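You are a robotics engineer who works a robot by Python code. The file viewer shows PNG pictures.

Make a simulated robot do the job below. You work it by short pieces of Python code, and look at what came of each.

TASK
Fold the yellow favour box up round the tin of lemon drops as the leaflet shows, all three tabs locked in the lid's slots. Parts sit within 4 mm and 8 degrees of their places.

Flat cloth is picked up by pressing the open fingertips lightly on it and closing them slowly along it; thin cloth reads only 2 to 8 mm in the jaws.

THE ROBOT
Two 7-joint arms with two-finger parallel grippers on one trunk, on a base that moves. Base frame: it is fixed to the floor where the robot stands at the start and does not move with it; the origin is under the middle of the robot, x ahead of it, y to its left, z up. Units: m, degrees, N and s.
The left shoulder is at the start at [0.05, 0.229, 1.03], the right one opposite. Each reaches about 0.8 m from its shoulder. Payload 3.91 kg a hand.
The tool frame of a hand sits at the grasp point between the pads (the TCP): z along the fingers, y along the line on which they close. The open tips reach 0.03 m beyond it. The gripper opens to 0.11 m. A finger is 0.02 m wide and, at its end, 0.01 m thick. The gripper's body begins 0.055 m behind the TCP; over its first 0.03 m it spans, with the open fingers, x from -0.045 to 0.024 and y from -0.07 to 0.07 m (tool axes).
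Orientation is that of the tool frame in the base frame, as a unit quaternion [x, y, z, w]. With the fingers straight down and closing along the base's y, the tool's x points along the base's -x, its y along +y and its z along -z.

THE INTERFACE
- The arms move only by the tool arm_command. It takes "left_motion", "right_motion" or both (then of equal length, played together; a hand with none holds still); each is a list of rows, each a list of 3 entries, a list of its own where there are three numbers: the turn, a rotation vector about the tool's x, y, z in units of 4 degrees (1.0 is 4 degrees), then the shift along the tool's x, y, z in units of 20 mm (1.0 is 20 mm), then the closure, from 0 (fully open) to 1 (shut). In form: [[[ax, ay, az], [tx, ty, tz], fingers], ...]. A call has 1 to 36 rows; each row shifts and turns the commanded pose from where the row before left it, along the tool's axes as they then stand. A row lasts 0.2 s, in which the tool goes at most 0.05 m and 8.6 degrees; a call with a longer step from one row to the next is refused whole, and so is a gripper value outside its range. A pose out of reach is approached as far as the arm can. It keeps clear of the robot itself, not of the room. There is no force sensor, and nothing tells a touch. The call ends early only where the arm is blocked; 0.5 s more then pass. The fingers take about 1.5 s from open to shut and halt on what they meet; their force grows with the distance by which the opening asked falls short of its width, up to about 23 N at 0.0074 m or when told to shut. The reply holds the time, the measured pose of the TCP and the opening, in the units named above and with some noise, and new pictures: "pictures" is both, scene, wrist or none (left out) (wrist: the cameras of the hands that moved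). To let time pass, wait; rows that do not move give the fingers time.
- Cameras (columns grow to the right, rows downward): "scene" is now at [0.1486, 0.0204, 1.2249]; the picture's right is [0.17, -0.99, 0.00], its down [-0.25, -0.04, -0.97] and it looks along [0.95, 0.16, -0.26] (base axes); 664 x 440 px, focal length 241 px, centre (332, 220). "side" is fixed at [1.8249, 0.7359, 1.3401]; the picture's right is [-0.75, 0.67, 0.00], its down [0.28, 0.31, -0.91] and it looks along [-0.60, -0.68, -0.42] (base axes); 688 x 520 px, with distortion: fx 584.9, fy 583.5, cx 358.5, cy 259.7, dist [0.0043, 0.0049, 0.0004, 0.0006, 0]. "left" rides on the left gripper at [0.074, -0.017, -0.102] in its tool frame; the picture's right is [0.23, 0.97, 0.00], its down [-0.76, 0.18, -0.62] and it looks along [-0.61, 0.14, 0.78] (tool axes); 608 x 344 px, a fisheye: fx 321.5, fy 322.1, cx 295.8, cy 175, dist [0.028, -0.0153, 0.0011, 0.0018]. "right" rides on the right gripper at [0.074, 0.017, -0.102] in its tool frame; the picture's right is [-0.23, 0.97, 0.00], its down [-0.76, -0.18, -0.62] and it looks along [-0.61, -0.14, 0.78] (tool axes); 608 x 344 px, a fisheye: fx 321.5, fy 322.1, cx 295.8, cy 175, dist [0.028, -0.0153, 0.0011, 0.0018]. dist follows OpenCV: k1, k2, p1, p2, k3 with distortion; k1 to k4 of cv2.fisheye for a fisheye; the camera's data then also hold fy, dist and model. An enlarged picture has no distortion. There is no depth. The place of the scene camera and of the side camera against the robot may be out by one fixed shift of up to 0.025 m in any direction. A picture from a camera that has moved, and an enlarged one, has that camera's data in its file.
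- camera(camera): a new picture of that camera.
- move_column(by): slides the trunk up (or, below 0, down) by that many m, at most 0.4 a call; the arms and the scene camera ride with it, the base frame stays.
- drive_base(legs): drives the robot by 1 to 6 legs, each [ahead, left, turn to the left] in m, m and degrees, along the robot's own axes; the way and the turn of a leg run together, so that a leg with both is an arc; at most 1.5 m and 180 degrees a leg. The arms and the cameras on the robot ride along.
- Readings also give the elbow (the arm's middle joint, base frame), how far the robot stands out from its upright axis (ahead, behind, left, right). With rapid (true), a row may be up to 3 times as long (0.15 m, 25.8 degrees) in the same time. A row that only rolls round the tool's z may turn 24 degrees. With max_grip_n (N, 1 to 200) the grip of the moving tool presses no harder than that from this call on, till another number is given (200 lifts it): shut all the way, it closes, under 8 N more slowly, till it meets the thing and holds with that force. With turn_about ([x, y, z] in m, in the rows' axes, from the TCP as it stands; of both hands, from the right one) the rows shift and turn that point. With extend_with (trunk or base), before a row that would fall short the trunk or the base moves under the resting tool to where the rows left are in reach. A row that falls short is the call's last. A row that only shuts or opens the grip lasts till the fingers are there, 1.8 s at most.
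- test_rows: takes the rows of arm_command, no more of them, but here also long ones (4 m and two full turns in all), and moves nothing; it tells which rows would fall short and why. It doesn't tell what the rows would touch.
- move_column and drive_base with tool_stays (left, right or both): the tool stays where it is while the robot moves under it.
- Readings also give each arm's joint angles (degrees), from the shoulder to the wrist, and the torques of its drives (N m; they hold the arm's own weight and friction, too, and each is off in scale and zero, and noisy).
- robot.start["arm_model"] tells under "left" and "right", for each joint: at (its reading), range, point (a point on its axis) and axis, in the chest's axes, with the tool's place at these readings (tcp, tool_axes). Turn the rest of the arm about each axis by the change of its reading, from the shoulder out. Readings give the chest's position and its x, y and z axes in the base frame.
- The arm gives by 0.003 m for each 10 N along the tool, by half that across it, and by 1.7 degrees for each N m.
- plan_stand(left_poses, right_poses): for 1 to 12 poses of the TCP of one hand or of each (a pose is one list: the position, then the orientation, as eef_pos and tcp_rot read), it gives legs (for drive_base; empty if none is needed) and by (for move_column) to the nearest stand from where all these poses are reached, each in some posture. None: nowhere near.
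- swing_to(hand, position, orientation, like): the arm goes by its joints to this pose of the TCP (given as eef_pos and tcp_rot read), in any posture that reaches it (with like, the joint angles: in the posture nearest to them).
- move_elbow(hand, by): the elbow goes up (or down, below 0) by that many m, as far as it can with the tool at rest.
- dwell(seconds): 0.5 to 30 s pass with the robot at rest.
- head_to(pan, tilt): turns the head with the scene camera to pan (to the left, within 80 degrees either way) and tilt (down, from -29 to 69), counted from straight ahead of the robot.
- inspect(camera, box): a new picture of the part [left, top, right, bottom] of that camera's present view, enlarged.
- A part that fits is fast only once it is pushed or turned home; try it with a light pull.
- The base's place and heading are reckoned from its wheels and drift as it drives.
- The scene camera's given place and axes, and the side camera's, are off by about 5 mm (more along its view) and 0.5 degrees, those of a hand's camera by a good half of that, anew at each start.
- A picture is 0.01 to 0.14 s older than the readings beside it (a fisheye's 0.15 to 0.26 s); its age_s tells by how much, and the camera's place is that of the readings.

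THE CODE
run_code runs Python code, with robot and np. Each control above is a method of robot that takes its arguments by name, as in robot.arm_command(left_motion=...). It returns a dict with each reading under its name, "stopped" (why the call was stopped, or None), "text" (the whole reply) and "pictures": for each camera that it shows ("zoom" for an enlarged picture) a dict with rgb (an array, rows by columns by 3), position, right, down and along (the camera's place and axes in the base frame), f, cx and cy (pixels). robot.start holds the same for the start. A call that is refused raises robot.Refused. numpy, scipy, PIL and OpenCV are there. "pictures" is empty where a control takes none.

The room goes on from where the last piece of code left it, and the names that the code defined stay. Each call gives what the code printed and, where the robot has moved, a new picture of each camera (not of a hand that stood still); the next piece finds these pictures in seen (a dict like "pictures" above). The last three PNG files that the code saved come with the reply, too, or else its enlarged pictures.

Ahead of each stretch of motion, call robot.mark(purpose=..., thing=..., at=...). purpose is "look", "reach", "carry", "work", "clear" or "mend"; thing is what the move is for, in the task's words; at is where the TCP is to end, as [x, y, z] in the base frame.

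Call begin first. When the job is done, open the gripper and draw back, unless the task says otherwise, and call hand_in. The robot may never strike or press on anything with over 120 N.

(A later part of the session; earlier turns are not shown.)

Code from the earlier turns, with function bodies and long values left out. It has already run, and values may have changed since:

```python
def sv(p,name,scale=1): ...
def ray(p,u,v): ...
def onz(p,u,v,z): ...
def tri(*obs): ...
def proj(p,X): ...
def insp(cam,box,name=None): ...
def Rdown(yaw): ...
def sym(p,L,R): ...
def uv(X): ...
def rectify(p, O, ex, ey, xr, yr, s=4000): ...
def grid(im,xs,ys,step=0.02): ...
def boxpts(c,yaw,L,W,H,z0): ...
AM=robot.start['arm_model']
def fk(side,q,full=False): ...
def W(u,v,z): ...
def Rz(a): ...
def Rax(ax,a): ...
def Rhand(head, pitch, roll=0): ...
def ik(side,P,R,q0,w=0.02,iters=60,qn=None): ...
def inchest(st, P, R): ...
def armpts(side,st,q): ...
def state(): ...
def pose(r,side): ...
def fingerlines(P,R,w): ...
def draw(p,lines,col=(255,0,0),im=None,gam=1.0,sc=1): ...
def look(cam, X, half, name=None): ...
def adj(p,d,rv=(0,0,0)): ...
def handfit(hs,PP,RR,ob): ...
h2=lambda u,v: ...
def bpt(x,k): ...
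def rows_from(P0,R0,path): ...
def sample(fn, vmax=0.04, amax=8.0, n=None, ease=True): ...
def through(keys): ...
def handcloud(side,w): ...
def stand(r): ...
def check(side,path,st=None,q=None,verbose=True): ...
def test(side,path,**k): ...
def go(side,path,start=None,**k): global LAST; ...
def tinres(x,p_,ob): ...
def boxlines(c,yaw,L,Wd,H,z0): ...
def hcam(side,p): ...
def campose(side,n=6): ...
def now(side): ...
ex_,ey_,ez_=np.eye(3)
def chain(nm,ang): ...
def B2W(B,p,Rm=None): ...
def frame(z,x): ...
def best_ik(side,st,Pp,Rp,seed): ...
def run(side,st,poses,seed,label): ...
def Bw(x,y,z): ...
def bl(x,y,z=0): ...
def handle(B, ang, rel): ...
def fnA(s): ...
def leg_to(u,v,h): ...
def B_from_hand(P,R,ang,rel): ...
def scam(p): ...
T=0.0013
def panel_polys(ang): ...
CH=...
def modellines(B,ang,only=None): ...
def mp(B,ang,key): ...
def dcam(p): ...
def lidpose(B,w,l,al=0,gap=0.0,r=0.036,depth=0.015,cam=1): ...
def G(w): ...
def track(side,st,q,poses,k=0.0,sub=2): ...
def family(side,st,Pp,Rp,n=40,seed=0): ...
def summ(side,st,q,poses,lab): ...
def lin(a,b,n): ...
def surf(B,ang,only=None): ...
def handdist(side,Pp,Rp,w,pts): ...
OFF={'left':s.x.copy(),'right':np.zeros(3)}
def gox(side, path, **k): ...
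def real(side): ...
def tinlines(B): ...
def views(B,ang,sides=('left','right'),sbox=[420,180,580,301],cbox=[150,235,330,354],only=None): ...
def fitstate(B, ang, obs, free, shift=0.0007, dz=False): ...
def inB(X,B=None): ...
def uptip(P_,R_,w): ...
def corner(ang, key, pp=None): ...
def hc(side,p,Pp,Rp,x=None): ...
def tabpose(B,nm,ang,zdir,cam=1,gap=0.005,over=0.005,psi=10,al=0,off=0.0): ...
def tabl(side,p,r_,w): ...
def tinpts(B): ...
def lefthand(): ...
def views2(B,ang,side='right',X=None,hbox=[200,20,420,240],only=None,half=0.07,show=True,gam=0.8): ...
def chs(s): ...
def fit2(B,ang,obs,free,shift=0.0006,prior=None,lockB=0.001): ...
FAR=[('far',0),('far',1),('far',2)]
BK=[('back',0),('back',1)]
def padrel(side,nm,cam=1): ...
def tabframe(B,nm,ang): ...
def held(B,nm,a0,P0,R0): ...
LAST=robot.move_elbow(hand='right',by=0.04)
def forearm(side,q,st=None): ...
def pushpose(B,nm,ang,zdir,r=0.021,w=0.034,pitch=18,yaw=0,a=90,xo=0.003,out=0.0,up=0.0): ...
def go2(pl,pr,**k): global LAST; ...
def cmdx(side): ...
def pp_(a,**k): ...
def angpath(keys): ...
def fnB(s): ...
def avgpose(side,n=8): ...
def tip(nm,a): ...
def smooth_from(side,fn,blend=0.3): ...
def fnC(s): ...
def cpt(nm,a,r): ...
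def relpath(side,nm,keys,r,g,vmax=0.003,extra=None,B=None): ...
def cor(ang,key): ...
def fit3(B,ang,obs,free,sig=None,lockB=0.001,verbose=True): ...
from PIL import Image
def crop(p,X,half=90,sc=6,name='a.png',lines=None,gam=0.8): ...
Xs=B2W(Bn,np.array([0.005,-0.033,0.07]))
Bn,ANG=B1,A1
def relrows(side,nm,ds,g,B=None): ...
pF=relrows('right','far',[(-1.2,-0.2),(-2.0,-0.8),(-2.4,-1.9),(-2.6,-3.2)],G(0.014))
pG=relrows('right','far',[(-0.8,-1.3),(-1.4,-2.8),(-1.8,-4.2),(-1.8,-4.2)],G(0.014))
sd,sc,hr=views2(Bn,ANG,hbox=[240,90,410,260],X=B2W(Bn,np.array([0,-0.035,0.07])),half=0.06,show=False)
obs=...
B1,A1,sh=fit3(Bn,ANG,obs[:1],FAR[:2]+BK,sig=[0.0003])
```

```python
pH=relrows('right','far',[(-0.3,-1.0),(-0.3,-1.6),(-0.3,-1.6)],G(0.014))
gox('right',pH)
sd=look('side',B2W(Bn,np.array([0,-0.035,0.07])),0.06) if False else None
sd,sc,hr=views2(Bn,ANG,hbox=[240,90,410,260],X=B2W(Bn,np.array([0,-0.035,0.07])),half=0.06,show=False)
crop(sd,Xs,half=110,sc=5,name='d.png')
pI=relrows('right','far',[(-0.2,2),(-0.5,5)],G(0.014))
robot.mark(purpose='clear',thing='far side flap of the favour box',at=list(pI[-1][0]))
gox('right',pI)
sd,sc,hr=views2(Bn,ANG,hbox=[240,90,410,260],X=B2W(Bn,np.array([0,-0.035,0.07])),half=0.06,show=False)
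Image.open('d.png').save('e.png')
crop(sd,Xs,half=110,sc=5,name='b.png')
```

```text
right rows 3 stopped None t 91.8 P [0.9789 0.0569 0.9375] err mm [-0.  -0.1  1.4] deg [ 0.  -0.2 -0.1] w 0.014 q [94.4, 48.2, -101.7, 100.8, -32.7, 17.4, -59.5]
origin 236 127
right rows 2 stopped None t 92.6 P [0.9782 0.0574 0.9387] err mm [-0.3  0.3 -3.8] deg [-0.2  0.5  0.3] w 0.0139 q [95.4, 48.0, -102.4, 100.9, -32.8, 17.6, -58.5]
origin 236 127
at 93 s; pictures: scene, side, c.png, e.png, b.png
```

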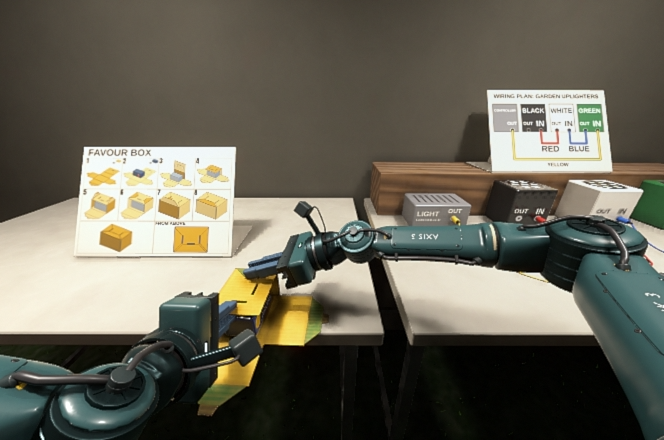

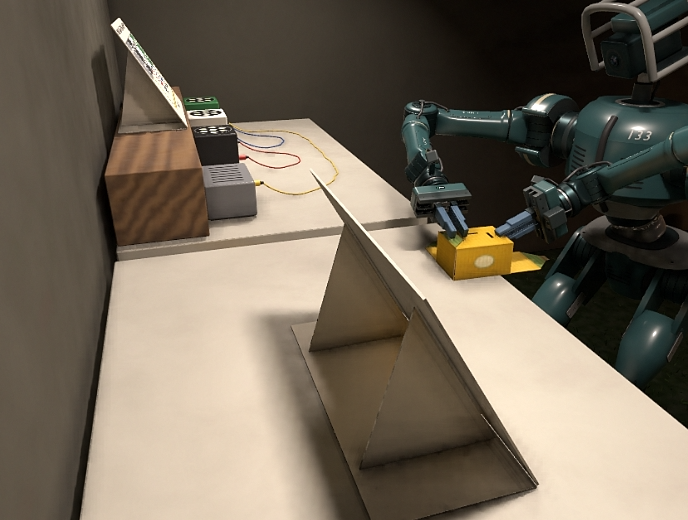

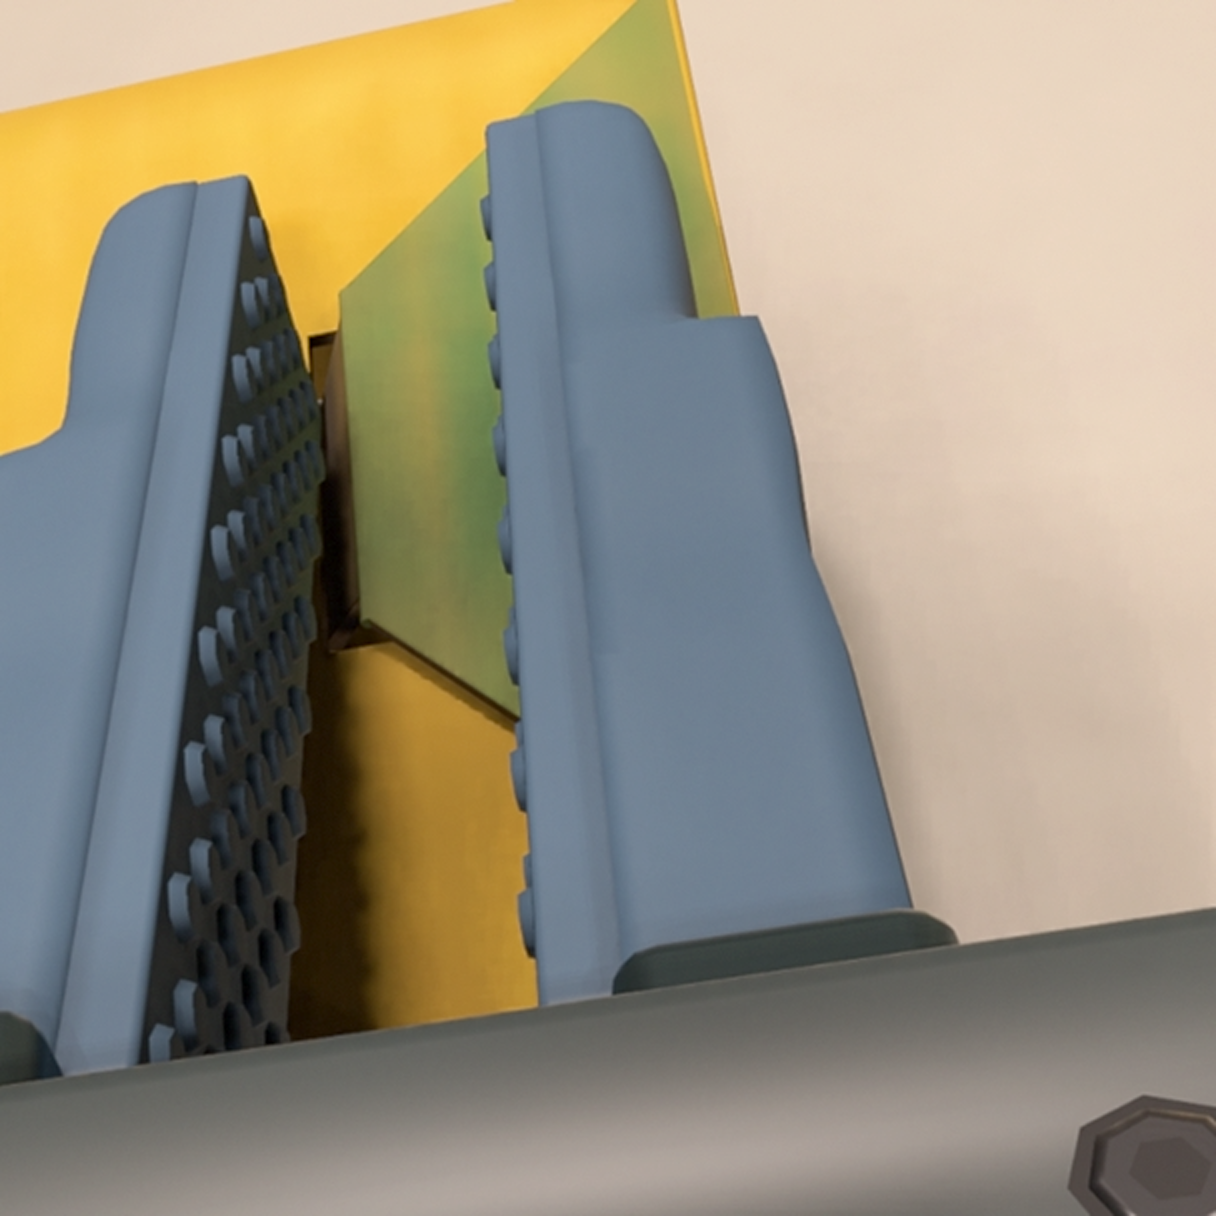

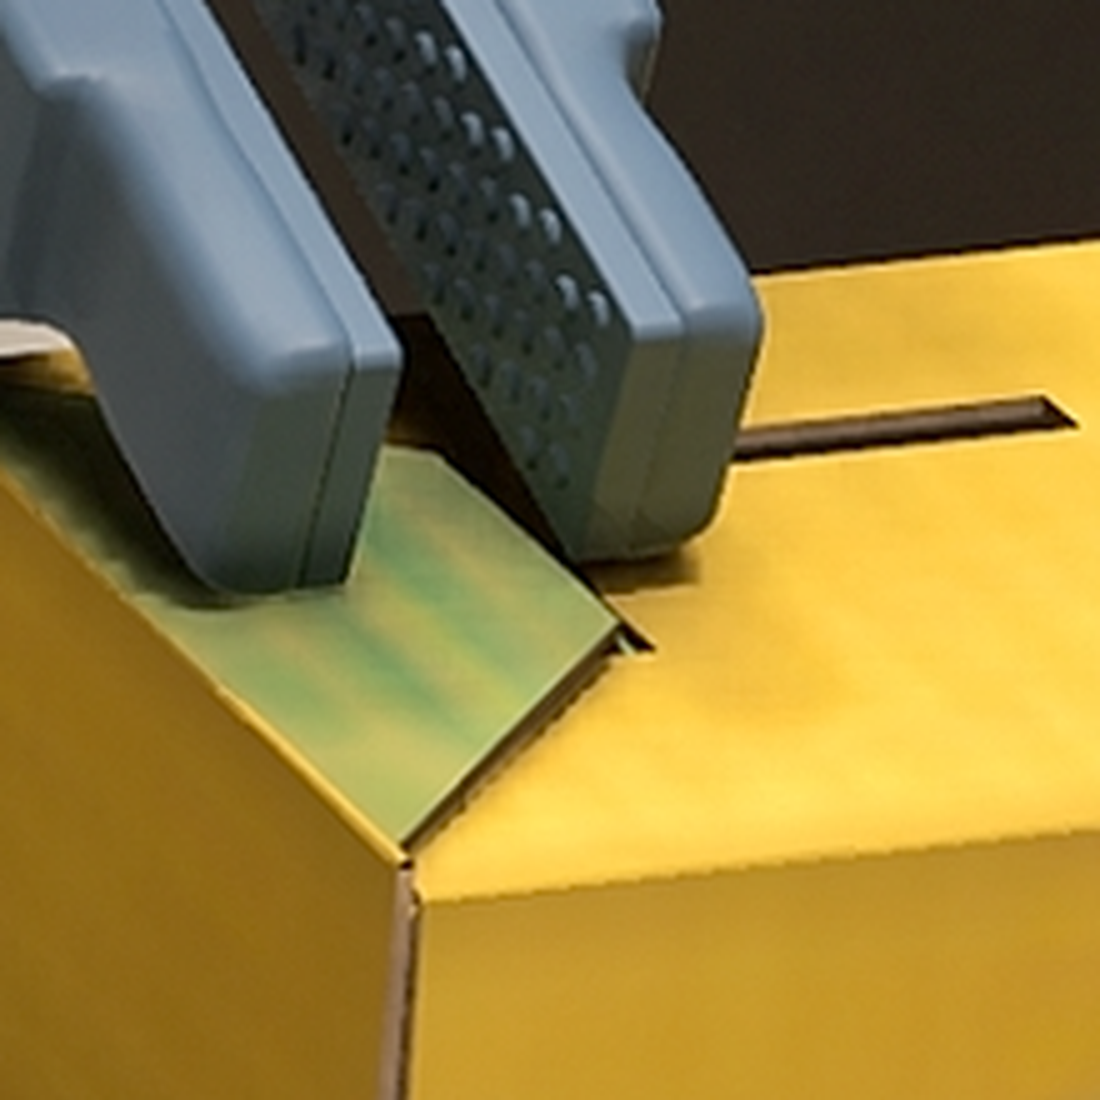

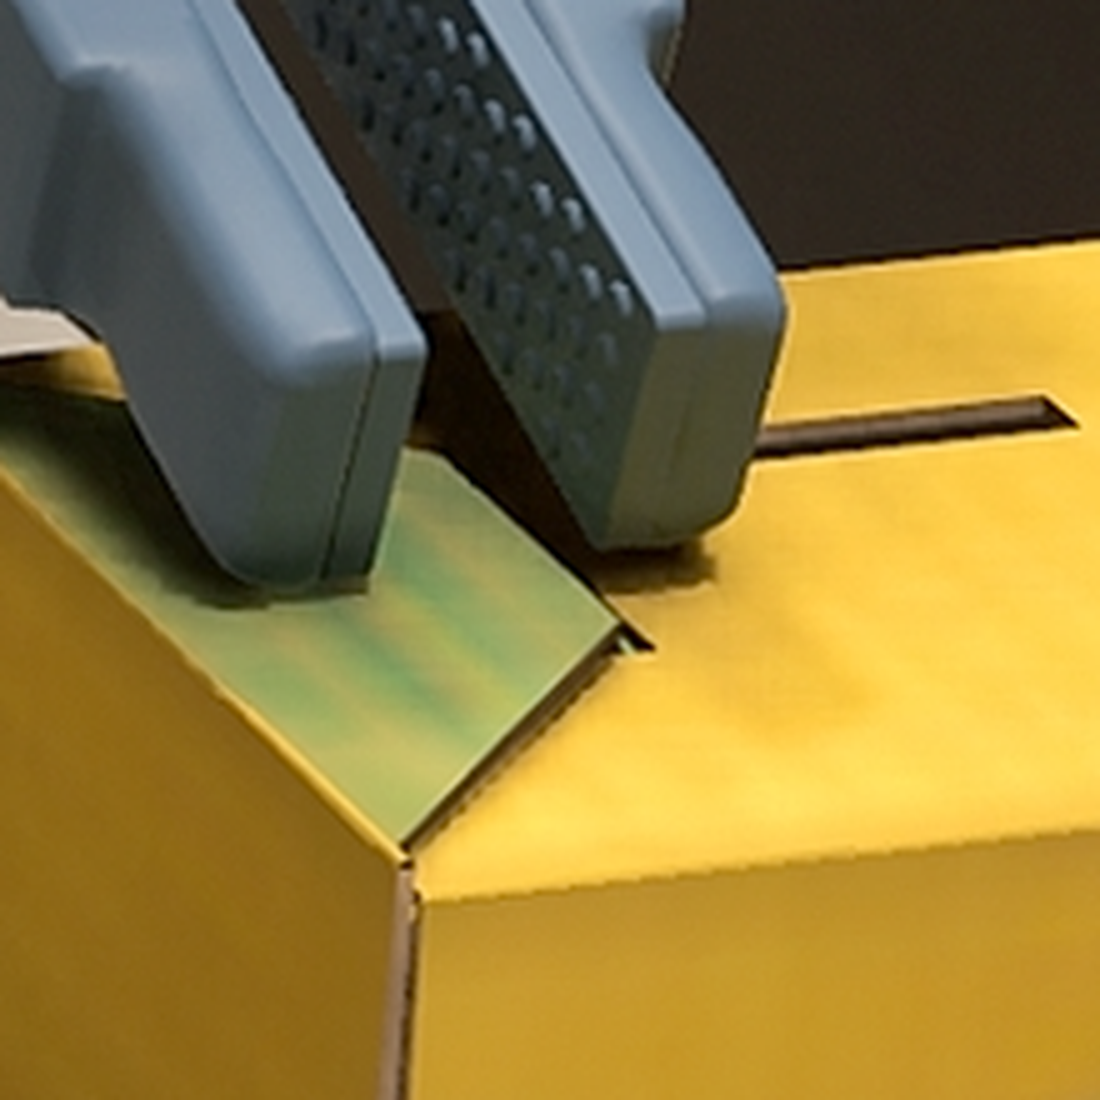

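```python
Bn,ANG=B1,A1
print(np.array(AM['left']['range']) if 'range' in AM['left'] else AM['left'].keys())
def gpose(B,nm,s,z,a,beta,w,zdir,cam,xo=0.0):
    """outer finger's leading tip edge at (s,z) [m]; a = pad plane's angle; beta = lean along the crease"""
    o=CH[nm][0]; ar,br=np.radians([a,beta])
    up=np.cos(ar)*o+np.sin(ar)*ez_; yA=np.sin(ar)*o-np.cos(ar)*ez_
    zt=-up*np.cos(br)+zdir*np.sin(br)
    xt=cam*(zdir*np.cos(br)+up*np.sin(br))
    R_=np.column_stack([xt,np.cross(zt,xt),zt])
    X=o*s+ez_*z+up*0.010*abs(np.sin(br))+zdir*xo
    return B2W(B,X-yA*w/2-zt*0.030,R_)
def edge(nm,ang,r,a):
    """(s,z) of the outer finger's tip edge so that it lies at r on the flap, or its pad carries the crease/tab"""
    o=CH[nm][0]; pts,ds=chain(nm,ang); ar=np.radians(a); yA=np.sin(ar)*o-np.cos(ar)*ez_
    c=cpt(nm,ang,r); m=max(0,(pts[2]-c)@yA+T/2,(pts[3]-c)@yA+T/2)
    c=c+yA*m
    return c@o,c[2]
st=stand(LAST); qL=np.array(LAST['left_joint angles']); PL,RL=real('left')
print(inB(PL),(Rz(Bn[3]).T@RL).round(2),st)
def nearkeys(b0,bend,aend=90):
    K=[]
    K.append(gpose(Bn,'near',0.085,0.060,24,b0*0.3,0.025,-ex_,1,xo=-0.015))
    K.append(gpose(Bn,'near',0.155,0.020,15,b0,0.025,-ex_,1,xo=-0.045))
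    K.append(gpose(Bn,'near',0.155,-0.008,10,b0,0.025,-ex_,1,xo=-0.045))
    K.append(gpose(Bn,'near',0.143,-0.005,10,b0,0.025,-ex_,1,xo=-0.015))
    for ang,a,b in [((20,6,5),25,b0),((45,10,0),42,(b0+bend)/2),((70,12,0),50,bend),((90,14,0),54,bend),((90,60,0),60,bend),((90,62,90),aend,bend),((90,90,90),aend,bend)]:
        K.append(gpose(Bn,'near',*edge('near',ang,0.017,a),a,b,0.02,-ex_,1))
    return K
for dz in [0,0.1]:
  st2=list(st); 
  for b0,be in [(50,0),(60,20),(50,35),(65,50)]:
    K=nearkeys(b0,be); poses=lin((PL,RL),K[0],3)
    for a,b in zip(K[:-1],K[1:]): poses+=lin(a,b,4)
    poses=[(p-ez_*dz,r_) for p,r_ in poses]
    if dz: poses=lin((PL,RL),(PL-ez_*dz,RL),4)+poses
    tr=track('left',st,qL,poses)
    summ('left',st,qL,poses,f'dz{dz} b{b0},{be}')
    print('   ',[np.round(t[0]).astype(int).tolist() for t in tr][-40::8])
```

```text
[[ -66.  170.]
 [ -23.  147.]
 [-147.  147.]
 [   2.  144.]
 [-164.  164.]
 [-115.  115.]
 [-172.  172.]]
[[ 6.7 73.8 75. ]] [[-1.    0.    0.01]
 [-0.01  0.4  -0.92]
 [-0.01 -0.92 -0.4 ]] (np.float64(-0.4466758194391767), np.float64(0.09228480018559658), 20.25, np.float64(1.0283))
dz0 b50,0 [ 121.   28. -125.  136.   18.  -61. -153.] -> [ 140.  -11. -147.   77.  -15.   65.  -74.] err 0.051 margin [ 0.  9.  0.  4. 95. 50.  0.] min|j6| 0.0 tbl 0.069
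    [[118, 51, -130, 140, -3, -33, -157], [29, 68, -53, 126, -33, 21, -170], [119, 56, -135, 134, -69, -4, -92], [170, -14, -147, 123, 12, 3, -92], [155, -9, -147, 101, -17, 31, -70]]
dz0 b60,20 [ 121.   28. -126.  136.   17.  -60. -153.] -> [103.  18. -92.  78. -62.  83. -54.] err 0.006 margin [48. 41. 18.  5. 63. 31.  0.] min|j6| 5.0 tbl 0.069
    [[116, 54, -129, 138, -6, -24, -157], [32, 64, -52, 118, -31, 36, -171], [66, 63, -77, 126, -55, 25, -117], [106, 42, -93, 123, -99, 53, -31], [105, 31, -92, 102, -78, 64, -45]]
dz0 b50,35 [ 121.   28. -125.  136.   18.  -61. -153.] -> [ 112.   22. -111.   78.  -34.   69.  -71.] err 0.002 margin [45. 45. 17.  4. 96. 46.  0.] min|j6| 1.0 tbl 0.069
    [[118, 51, -130, 140, -3, -33, -157], [29, 68, -53, 126, -33, 21, -170], [92, 64, -105, 131, -62, 11, -105], [124, 43, -119, 118, -62, 25, -65], [116, 33, -112, 99, -47, 45, -71]]
dz0 b65,50 [ 121.   29. -126.  136.   17.  -59. -153.] -> [ 93.  28. -88.  76. -42.  74. -70.] err 0.009 margin [ 48.  51.  18.   6. 105.  41.   0.] min|j6| 1.0 tbl 0.069
    [[115, 55, -128, 136, -7, -20, -157], [34, 61, -53, 114, -30, 43, -172], [58, 59, -68, 120, -43, 36, -131], [88, 49, -83, 111, -59, 42, -83], [91, 38, -84, 94, -51, 56, -78]]
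dz0.1 b50,0 [ 116.   20. -126.  132.   18.  -70. -150.] -> [ 129.  -11. -147.   80.  -24.   53.  -68.] err 0.148 margin [14.  0.  0.  9. 43. 41. 22.] min|j6| 0.0 tbl -0.031
    [[105, 42, -141, 133, -33, -42, -138], [88, 53, -141, 113, -119, -40, -82], [96, 53, -131, 127, -76, -11, -101], [147, -9, -147, 125, 38, -22, -126], [156, -23, -147, 108, 47, 21, -122]]
dz0.1 b60,20 [ 116.   20. -126.  132.   18.  -70. -150.] -> [ 96.  19. -99.  81. -67.  72. -55.] err 0.000 margin [54. 40.  0. 11. 29. 41. 22.] min|j6| 5.0 tbl -0.031
    [[103, 46, -139, 130, -40, -34, -134], [89, 49, -143, 105, -134, -48, -67], [104, 46, -143, 118, -122, -27, -51], [96, 41, -102, 124, -120, 45, -24], [98, 31, -101, 104, -89, 52, -43]]
dz0.1 b50,35 [ 116.   20. -126.  132.   18.  -70. -150.] -> [ 103.   21. -115.   79.  -38.   59.  -75.] err 0.000 margin [46. 40.  2. 10. 43. 41. 22.] min|j6| 0.0 tbl -0.031
    [[105, 42, -141, 133, -33, -42, -138], [88, 53, -141, 113, -119, -40, -82], [101, 50, -138, 124, -104, -17, -71], [121, 35, -136, 119, -68, 5, -65], [107, 32, -118, 100, -52, 34, -75]]
dz0.1 b65,50 [ 116.   20. -126.  132.   18.  -70. -150.] -> [ 114.   11. -147.   75. -164.  -58.   66.] err 0.007 margin [49. 34.  0. 11.  0. 41. 22.] min|j6| 13.0 tbl -0.031
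    [[101, 48, -137, 129, -44, -29, -132], [90, 46, -143, 101, -139, -52, -61], [104, 41, -147, 111, -132, -39, -40], [121, 30, -147, 110, -137, -26, 2], [120, 19, -147, 93, -153, -39, 37]]
at 93 s; pictures: none, as the robot has not moved
```

```python
qR=np.array(LAST['right_joint angles']); PR,RR=real('right')
for x in [-0.14,-0.11,-0.05,0,0.045]:
    ys=np.linspace(0,0.08,161); us=[uv(B2W(Bn,np.array([x,y,0])))[0] for y in ys]; print(x,'edge y',ys[np.argmin(np.abs(us))])
def drive_track(side,st0,st1,q,poses):
    n=len(poses)
    for i,pz in enumerate(poses):
        s_=tuple(np.array(st0)+(np.array(st1)-np.array(st0))*(i+1)/n)
        q=track(side,s_,q,[pz])[0][0]
    return q
def frontkeys(b0,bend,aend=90,cam=1):
    K=[]; zd=-ey_
    K.append(gpose(Bn,'front',0.10,0.03,15,b0,0.025,zd,cam,xo=-0.075))
    K.append(gpose(Bn,'front',0.105,-0.006,5,b0,0.025,zd,cam,xo=-0.07))
    K.append(gpose(Bn,'front',0.105,-0.005,5,b0,0.025,zd,cam,xo=-0.048))
    for ang,a,b,r,xo in [((22,0,0),22,b0,-0.005,-0.045),((45,10,0),42,(b0+bend)/2,0.015,-0.005),((70,12,0),50,bend,0.017,0),((90,14,0),54,bend,0.017,0),((90,60,0),60,bend,0.017,0),((90,62,90),aend,bend,0.017,0),((90,90,90),aend,bend,0.017,0)]:
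        K.append(gpose(Bn,'front',*edge('front',ang,r,a),a,b,0.02,zd,cam,xo=xo))
    return K
def show(side,st_,q,poses,lab):
    tr=track(side,st_,q,poses); Q=np.array([t[0] for t in tr]); rg=np.array(AM[side]['range'])
    print(lab,'margin',np.minimum(Q-rg[:,0],rg[:,1]-Q).min(0).round().astype(int).tolist(),'min|j6|',np.abs(Q[:,5]).min().round(),'maxstep',np.abs(np.diff(Q,axis=0)).max().round(),'fore',min(forearm(side,q_,st_) for q_ in Q),'end',Q[-1].round().astype(int).tolist())
    return Q
def dens(K,P0=None,n=4):
    poses=[] if P0 is None else lin(P0,K[0],n)
    for a,b in zip(K[:-1],K[1:]): poses+=lin(a,b,n)
    return poses
for du,dv,dh in [(-0.08,0,0),(-0.13,0,0),(-0.13,-0.05,0),(-0.13,0.05,0),(-0.17,0,0)]:
    st1=(st[0]+du,st[1]+dv,st[2]+dh,st[3]); print('STAND',du,dv,dh)
    qR1=drive_track('right',st,st1,qR,[(PR,RR)]*8); qL1=drive_track('left',st,st1,qL,[(PL,RL)]*8)
    print(' R',qR1.round(),forearm('right',qR1,st1),' L',qL1.round())
    for b0,be in [(0,0),(30,0),(45,0),(45,20)]:
        show('left',st1,qL1,dens(nearkeys(b0,be),(PL,RL)),f'  near b{b0},{be}')
```

```text
-0.14 edge y 0.034
-0.11 edge y 0.035500000000000004
-0.05 edge y 0.0385
0 edge y 0.041
0.045 edge y 0.043000000000000003
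STAND -0.08 0 0
 R [ 89.  41. -93.  79. -28.  32. -68.] 102.0  L [ 117.   17. -124.  116.   24.  -56. -156.]
  near b0,0 margin [22, 17, 7, 6, 59, 15, 0] min|j6| 24.0 maxstep 12.0 fore 217.0 end [101, -6, -86, 44, 96, -100, -172]
  near b30,0 margin [6, 0, 0, 15, 102, 35, 15] min|j6| 2.0 maxstep 14.0 fore 217.0 end [122, -17, -147, 44, -20, 80, -78]
  near b45,0 margin [9, 4, 0, 20, 135, 34, 0] min|j6| 1.0 maxstep 20.0 fore 206.0 end [122, -16, -146, 44, -21, 80, -77]
  near b45,20 margin [24, 15, 0, 20, 135, 37, 0] min|j6| 0.0 maxstep 20.0 fore 206.0 end [120, -8, -147, 45, -4, 77, -88]
STAND -0.13 0 0
 R [ 87.  35. -90.  62. -26.  42. -73.] 102.0  L [ 115.   13. -124.  104.   26.  -49. -159.]
  near b0,0 margin [25, 1, 3, 6, 60, 17, 0] min|j6| 19.0 maxstep 25.0 fore 217.0 end [102, -20, -93, 12, 101, -98, -172]
  near b30,0 margin [12, 0, 0, 4, 114, 19, 13] min|j6| 2.0 maxstep 23.0 fore 217.0 end [104, -23, -146, 6, -27, 96, -84]
  near b45,0 margin [16, 0, 0, 4, 131, 19, 0] min|j6| 0.0 maxstep 23.0 fore 206.0 end [104, -23, -145, 6, -28, 96, -84]
  near b45,20 margin [31, 5, 0, 5, 138, 20, 0] min|j6| 0.0 maxstep 23.0 fore 206.0 end [103, -18, -147, 7, -8, 94, -89]
STAND -0.13 -0.05 0
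 R [ 87.  26. -90.  55. -27.  41. -72.] 102.0  L [ 116.   20. -127.  105.   23.  -44. -160.]
  near b0,0 margin [25, 6, 0, 7, 60, 16, 0] min|j6| 14.0 maxstep 22.0 fore 217.0 end [101, -17, -93, 9, 100, -99, -172]
  near b30,0 margin [15, 3, 0, 8, 125, 20, 8] min|j6| 0.0 maxstep 23.0 fore 217.0 end [105, -20, -145, 10, -29, 95, -88]
  near b45,0 margin [21, 4, 0, 8, 118, 20, 0] min|j6| 3.0 maxstep 23.0 fore 206.0 end [105, -19, -139, 10, -34, 95, -87]
  near b45,20 margin [37, 9, 7, 3, 128, 17, 0] min|j6| 4.0 maxstep 23.0 fore 206.0 end [102, -14, -135, 5, -21, 98, -93]
STAND -0.13 0.05 0
 R [ 86.  42. -90.  66. -25.  45. -75.] 102.0  L [ 114.    6. -121.  101.   30.  -54. -159.]
  near b0,0 margin [31, 0, 14, 5, 60, 17, 0] min|j6| 31.0 maxstep 24.0 fore 217.0 end [102, -20, -92, 13, 101, -97, -172]
  near b30,0 margin [10, 0, 0, 6, 100, 21, 13] min|j6| 3.0 maxstep 25.0 fore 217.0 end [105, -22, -144, 8, -28, 94, -79]
  near b45,0 margin [12, 0, 0, 6, 128, 21, 2] min|j6| 0.0 maxstep 25.0 fore 206.0 end [105, -22, -144, 8, -28, 94, -79]
  near b45,20 margin [28, 0, 0, 3, 137, 21, 2] min|j6| 0.0 maxstep 23.0 fore 206.0 end [103, -23, -147, 5, -7, 94, -85]
STAND -0.17 0 0
 R [ 86.  26. -88.  43. -25.  53. -78.] 102.0  L [ 113.    9. -125.   93.   29.  -43. -162.]
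  near b0,0 margin [29, 1, 1, 5, 60, 20, 0] min|j6| 17.0 maxstep 28.0 fore 217.0 end [101, -21, -91, 7, 103, -95, -172]
  near b30,0 margin [18, 0, 0, 10, 122, 26, 10] min|j6| 2.0 maxstep 31.0 fore 217.0 end [107, -21, -144, 12, -27, 89, -83]
  near b45,0 margin [24, 0, 0, 9, 129, 26, 0] min|j6| 1.0 maxstep 31.0 fore 206.0 end [106, -21, -142, 11, -29, 89, -83]
  near b45,20 margin [37, 6, 0, 8, 138, 26, 0] min|j6| 3.0 maxstep 32.0 fore 206.0 end [104, -17, -147, 10, -7, 89, -89]
at 93 s; pictures: none, as the robot has not moved
```

```python
def nearkeys(b0,bend,a0=25,aend=90):
    K=[]
    K.append(gpose(Bn,'near',0.080,0.058,26,b0*0.35,0.025,-ex_,1,xo=-0.020))
    K.append(gpose(Bn,'near',0.135,0.020,a0,b0,0.025,-ex_,1,xo=-0.062))
    K.append(gpose(Bn,'near',0.145,-0.012,a0,b0,0.025,-ex_,1,xo=-0.045))
    K.append(gpose(Bn,'near',0.145,-0.010,a0,b0,0.025,-ex_,1,xo=-0.005))
    for ang,a,b in [((20,6,5),max(a0,30),b0),((45,10,0),42,(b0+bend)/2),((70,12,0),50,bend),((90,14,0),54,bend),((90,60,0),60,bend),((90,62,90),aend,bend),((90,90,90),aend,bend)]:
        K.append(gpose(Bn,'near',*edge('near',ang,0.017,a),a,b,0.02,-ex_,1))
    return K
for du in [0,-0.05]:
    st1=(st[0]+du,st[1],st[2],st[3]); print('STAND',du)
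    qR1=drive_track('right',st,st1,qR,[(PR,RR)]*8); qL1=drive_track('left',st,st1,qL,[(PL,RL)]*8)
    for b0,be,a0 in [(50,50,25),(60,50,25),(70,55,25),(60,60,30),(45,45,15)]:
        Q=show('left',st1,qL1,dens(nearkeys(b0,be,a0),(PL,RL)),f'  near b{b0},{be},a{a0}')
        if du==0 and b0==60 and be==50: print(Q[::3].round().astype(int))
    up=(PR+ez_*0.03,RR)
    for b0,be,cam in [(12,0,1),(12,0,-1),(15,30,1),(30,45,1),(20,20,-1),(60,60,1)]:
        show('right',st1,qR1,dens([up]+frontkeys(b0,be,cam=cam),(PR,RR),n=6),f'  front R b{b0},{be},cam{cam}')
```

```text
STAND 0
  near b50,50,a25 margin [41, 37, 5, 7, 145, 50, 0] min|j6| 6.0 maxstep 15.0 fore 170.0 end [123, 14, -142, 76, 12, 65, -103]
  near b60,50,a25 margin [47, 43, 16, 8, 146, 50, 0] min|j6| 2.0 maxstep 17.0 fore 153.0 end [118, 20, -131, 76, -1, 64, -95]
[[ 121   28 -125  135   18  -60 -153]
 [ 123   44 -130  136   10  -33 -158]
 [ 100   66 -117  122   -5   19 -167]
 [  85   67 -107  116   -6   34 -172]
 [  78   66 -102  117   -9   30 -172]
 [  78   63 -102  121  -10   24 -171]
 [  88   62 -107  122  -11   23 -160]
 [ 102   59 -115  122  -13   22 -144]
 [ 115   52 -122  119  -13   23 -129]
 [ 122   45 -126  114  -12   26 -120]
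 [ 122   40 -125  107  -10   30 -118]
 [ 121   37 -125  102   -9   34 -115]
 [ 121   31 -128   94   -6   43 -109]
 [ 119   20 -131   77    0   65  -94]
 [ 119   20 -131   76   -1   64  -95]]
  near b70,55,a25 margin [48, 47, 17, 8, 145, 49, 0] min|j6| 7.0 maxstep 20.0 fore 118.0 end [111, 24, -121, 76, -7, 65, -92]
  near b60,60,a30 margin [47, 44, 14, 8, 146, 48, 0] min|j6| 2.0 maxstep 18.0 fore 140.0 end [115, 21, -133, 75, 10, 67, -104]
  near b45,45,a15 margin [37, 35, 2, 6, 135, 50, 0] min|j6| 0.0 maxstep 30.0 fore 184.0 end [126, 12, -145, 77, 11, 64, -102]
  front R b12,0,cam1 margin [20, 20, 0, 4, 106, 48, 113] min|j6| 0.0 maxstep 21.0 fore 26.0 end [137, -3, -147, 76, -22, 66, 59]
  front R b12,0,cam-1 margin [25, 22, 0, 4, 78, 47, 18] min|j6| 1.0 maxstep 30.0 fore 26.0 end [135, -1, -143, 76, -26, 67, -118]
  front R b15,30,cam1 margin [19, 21, 0, 2, 49, 59, 91] min|j6| 2.0 maxstep 17.0 fore 36.0 end [143, -2, -136, 98, 114, -56, -80]
  front R b30,45,cam1 margin [52, 33, 37, 0, 91, 24, 108] min|j6| 4.0 maxstep 11.0 fore 78.0 end [117, 10, -108, 105, 72, -91, -64]
  front R b20,20,cam-1 margin [10, 15, 0, 0, 98, 65, 0] min|j6| 0.0 maxstep 31.0 fore 53.0 end [147, -8, -147, 92, -37, 50, -103]
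  front R b60,60,cam1 margin [70, 33, 40, 0, 120, 0, 103] min|j6| 1.0 maxstep 22.0 fore 22.0 end [96, 10, -94, 110, 41, -115, -68]
STAND -0.05
  near b50,50,a25 margin [46, 31, 6, 17, 143, 41, 0] min|j6| 7.0 maxstep 14.0 fore 170.0 end [116, 8, -141, 58, 12, 73, -101]
  near b60,50,a25 margin [51, 34, 15, 18, 144, 42, 0] min|j6| 4.0 maxstep 17.0 fore 153.0 end [113, 11, -132, 58, 3, 73, -97]
  near b70,55,a25 margin [51, 37, 21, 19, 145, 41, 0] min|j6| 4.0 maxstep 19.0 fore 118.0 end [108, 14, -124, 57, -2, 74, -95]
  near b60,60,a30 margin [51, 35, 14, 18, 144, 40, 0] min|j6| 5.0 maxstep 17.0 fore 140.0 end [109, 12, -133, 56, 12, 75, -103]
  near b45,45,a15 margin [43, 29, 5, 16, 142, 42, 0] min|j6| 0.0 maxstep 20.0 fore 184.0 end [118, 6, -142, 58, 10, 72, -99]
  front R b12,0,cam1 margin [31, 20, 0, 14, 134, 42, 108] min|j6| 0.0 maxstep 16.0 fore 26.0 end [129, -3, -147, 63, -25, 72, 55]
  front R b12,0,cam-1 margin [45, 30, 0, 14, 70, 34, 53] min|j6| 1.0 maxstep 22.0 fore 26.0 end [120, 7, -124, 63, -50, 81, -113]
  front R b15,30,cam1 margin [23, 23, 0, 12, 50, 58, 84] min|j6| 0.0 maxstep 17.0 fore 36.0 end [137, 0, -138, 89, 113, -57, -87]
  front R b30,45,cam1 margin [54, 35, 38, 3, 94, 28, 100] min|j6| 5.0 maxstep 11.0 fore 78.0 end [115, 12, -109, 98, 69, -87, -71]
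  front R b20,20,cam-1 margin [15, 20, 0, 8, 91, 59, 0] min|j6| 0.0 maxstep 32.0 fore 53.0 end [138, -3, -145, 82, -45, 55, -105]
  front R b60,60,cam1 margin [75, 37, 49, 1, 124, 4, 92] min|j6| 9.0 maxstep 20.0 fore 72.0 end [89, 14, -88, 104, 31, -111, -80]
at 93 s; pictures: none, as the robot has not moved
```

```python
ANG['far'][2]=80
def righthand():
    p,r_=real('right'); return handcloud('right',LAST['right_grip_width'])@r_.T+p
WN=0.028; BE=57
def gn(s,z,a,b,w,x=0.0): return gpose(Bn,'near',s,z,a,b,w,-ex_,1,xo=-x)
Pc,Rc=cmdx('left'); Pc,Rc=real('left')
keys=[(0,Pc,Rc,G(0.016)),
      (0.06,Pc-Rc[:,2]*0.006,Rc,G(0.022)),
      (0.2,Pc-Rc[:,2]*0.028,Rc,G(WN)),
      (0.58,*gn(0.136,0.020,32,50,WN,0.028),G(WN)),
      (0.76,*gn(0.148,-0.008,34,BE,WN,0.034),G(WN)),
      (0.88,*gn(0.146,-0.019,34,BE,WN,0.018),G(WN)),
      (1.0,*gn(0.145,-0.018,34,BE,WN,0.001),G(WN))]
fnN=through(keys); pN=sample(fnN,vmax=0.018,amax=7.5)
pts=surf(Bn,ANG); tp=tinpts(Bn)
for p,r_,g in pN: print(inB(p),round(0.11*(1-g),4),handdist('left',p,r_,0.11*(1-g),pts),min(handdist('left',p,r_,0.11*(1-g),tp).values()),tabl('left',p,r_,WN))
RN=0.016
apN=angpath([(0,0,0,0,34,-0.003),(0.06,2,3,3,34,0),(0.22,18,7,5,36,0),(0.5,50,10,0,45,0),(0.78,88,13,0,55,0),(0.88,90.5,34,0,57,0),(1,90.5,58,0,58,0)])
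def fnN2(s):
    v=apN(s); e=edge('near',v[:3],RN,v[3]); return (*gn(e[0],e[1]+v[4],v[3],BE,WN,0.001),G(WN))
pN2=sample(fnN2,vmax=0.012)
print(len(pN),len(pN2),inB(pN2[0][0]))
tail=[gn(0.047,0.075,90,BE,0.014),gn(0.046,0.068,90,BE,0.014)]
Q=show('left',st,qL,[(p,r_) for p,r_,g in pN+pN2]+lin(pN2[-1][:2],tail[0],5)+[tail[1]],'near')
print(Q[::3].round().astype(int))
print([handdist('left',p,r_,WN,righthand()) for p,r_ in [pN2[-1][:2]]+tail])
test('left',[(p-OFF['left'],r_,g) for p,r_,g in pN+pN2])
print(LAST['right_joint torques'])
```

```text
[[ 6.5 81.5 78.5]] 0.0228 {'body': 35.5, 'cam': 118.9, 'f+': 7.7, 'f-': 12.2} 16.0 89.8
[[ 5.8 96.8 85.9]] 0.0271 {'body': 43.5, 'cam': 130.7, 'f+': 16.0, 'f-': 22.1} 32.9 99
[[  8.8 105.2  85.4]] 0.028 {'body': 46.9, 'cam': 132.6, 'f+': 24.6, 'f-': 24.1} 40.1 99
[[ 14.1 113.   82.2]] 0.028 {'body': 50.2, 'cam': 133.2, 'f+': 33.0, 'f-': 25.7} 45.8 99
[[ 21.1 121.3  77.3]] 0.028 {'body': 55.7, 'cam': 134.6, 'f+': 40.6, 'f-': 29.7} 51.7 99
[[ 28.9 129.6  71. ]] 0.028 {'body': 63.6, 'cam': 135.7, 'f+': 34.1, 'f-': 34.1} 55.0 99
[[ 36.8 137.4  63.9]] 0.028 {'body': 73.4, 'cam': 137.6, 'f+': 26.9, 'f-': 40.0} 58.7 99
[[ 43.9 144.2  56.5]] 0.028 {'body': 83.2, 'cam': 140.9, 'f+': 19.8, 'f-': 47.3} 62.9 99
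[[ 49.3 149.7  49.1]] 0.028 {'body': 88.7, 'cam': 144.6, 'f+': 13.1, 'f-': 46.0} 67.7 99
[[ 54.6 155.   37.8]] 0.028 {'body': 89.5, 'cam': 145.6, 'f+': 9.5, 'f-': 34.9} 73.1 99
[[ 59.  159.5  22.1]] 0.028 {'body': 88.9, 'cam': 143.9, 'f+': 12.2, 'f-': 19.2} 78.8 99
[[ 51.  159.9   9. ]] 0.028 {'body': 77.8, 'cam': 133.1, 'f+': 11.5, 'f-': 6.2} 78.8 99
[[ 34.6 158.    6.6]] 0.028 {'body': 62.5, 'cam': 120.7, 'f+': 7.8, 'f-': 3.9} 77.1 99
[[ 26.2 157.7   7.4]] 0.028 {'body': 55.5, 'cam': 116.2, 'f+': 4.5, 'f-': 4.7} 76.6 99
14 16 [[ 26.2 163.6  16.3]]
near margin [47, 41, 7, 3, 140, 45, 0] min|j6| 2.0 maxstep 13.0 fore 149.0 end [120, 18, -140, 77, 15, 66, -107]
[[ 121   22 -124  135   23  -69 -152]
 [ 123   36 -127  141   15  -51 -155]
 [ 120   55 -132  136    4  -14 -161]
 [ 108   62 -127  124    0   18 -166]
 [  97   59 -122  121    3   21 -172]
 [ 102   59 -124  124    3   19 -168]
 [ 112   56 -127  123    4   21 -160]
 [ 120   50 -130  118    6   26 -149]
 [ 123   43 -131  110    9   32 -142]
 [ 123   35 -132  100   11   39 -135]
 [ 122   29 -134   92   12   46 -128]
 [ 122   20 -139   81   15   61 -111]]
[{'body': 96.8, 'cam': 164.9, 'f+': 68.7, 'f-': 36.5}, {'body': 74.1, 'cam': 130.5, 'f+': 75.5, 'f-': 32.5}, {'body': 70.3, 'cam': 124.2, 'f+': 74.5, 'f-': 30.4}]
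every row is in reach
[10.36, -0.54, 8.63, -0.68, 0.14, -0.28, -0.03]
at 93 s; pictures: scene, side
```

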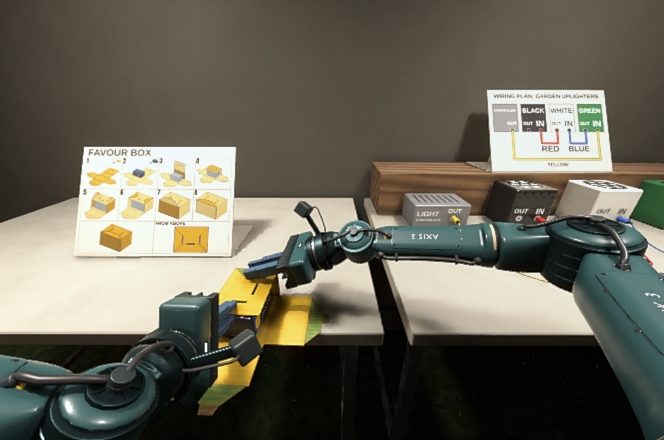

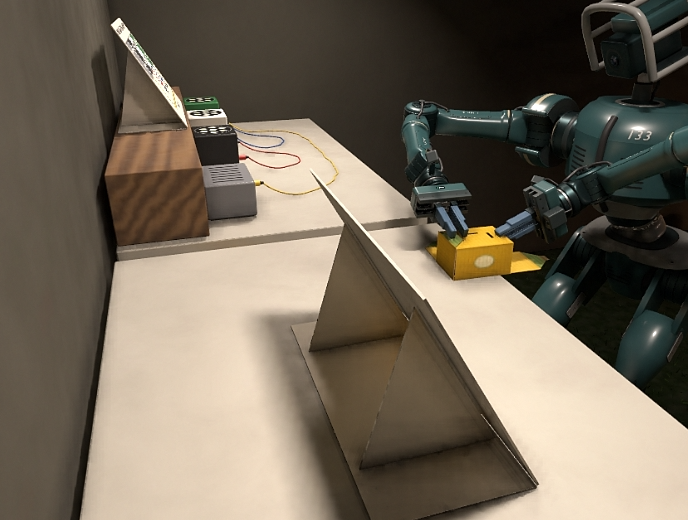

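```python
e0=edge('near',(0,0,0),RN,34)
keys=[(0,Pc,Rc,G(0.016)),
      (0.06,Pc-Rc[:,2]*0.006,Rc,G(0.022)),
      (0.2,Pc-Rc[:,2]*0.028,Rc,G(WN)),
      (0.60,*gn(0.140,0.020,32,50,WN,0.026),G(WN)),
      (0.78,*gn(0.152,-0.006,34,BE,WN,0.031),G(WN)),
      (0.89,*gn(e0[0],e0[1]-0.004,34,BE,WN,0.018),G(WN)),
      (1.0,*gn(e0[0],e0[1]-0.003,34,BE,WN,0.001),G(WN))]
pN=sample(through(keys),vmax=0.018,amax=7.5)
pN=[(Pc,Rc,G(0.022))]+[(p,r_,G(WN)) for p,r_,g in pN]
print([min(handdist('left',p,r_,0.11*(1-g),pts).values()) for p,r_,g in pN])
pN2=sample(lambda s:fnN2(0.80*s),vmax=0.014)
print(len(pN),len(pN2))
assert min(min(handdist('left',p,r_,0.11*(1-g),pts).values()) for p,r_,g in pN[1:])>1.5
pr=relrows('right','far',[(0,-1.6),(0,-2.8)],G(0.014))
robot.mark(purpose='work',thing='favour box (steady it on the locked far flap)',at=list(pr[-1][0]))
gox('right',pr)
print(LAST['right_joint torques'])
robot.mark(purpose='reach',thing='near side flap of the favour box',at=list(pN[-1][0]))
gox('left',pN,max_grip_n=20)
sd,sc,hl=views2(Bn,ANG,side='left',hbox=[180,60,440,320],X=B2W(Bn,np.array([0,0.07,0.04])),half=0.11)
```

```text
[7.4, 10.3, 17.6, 24.6, 27.4, 32.6, 31.8, 24.2, 16.7, 11.5, 10.9, 10.6, 5.6, 4.5]
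14 13
right rows 2 stopped None t 93.0 P [0.9782 0.0576 0.9382] err mm [0.  0.2 2.3] deg [-0.1 -0.1 -0.2] w 0.0139 q [95.1, 48.0, -102.2, 100.9, -32.9, 17.5, -58.7]
[8.41, 0.34, 6.9, -0.33, 0.02, -0.07, -0.07]
left rows 14 stopped None t 96.5 P [0.8174 0.1889 0.8603] err mm [-2.6 -0.3 -0.9] deg [0.3 0.3 0.5] w 0.028 q [85.6, 61.5, -108.5, 124.0, -20.5, 18.4, -150.3]
at 97 s; pictures: scene, left, side, a.png, b.png, c.png
```

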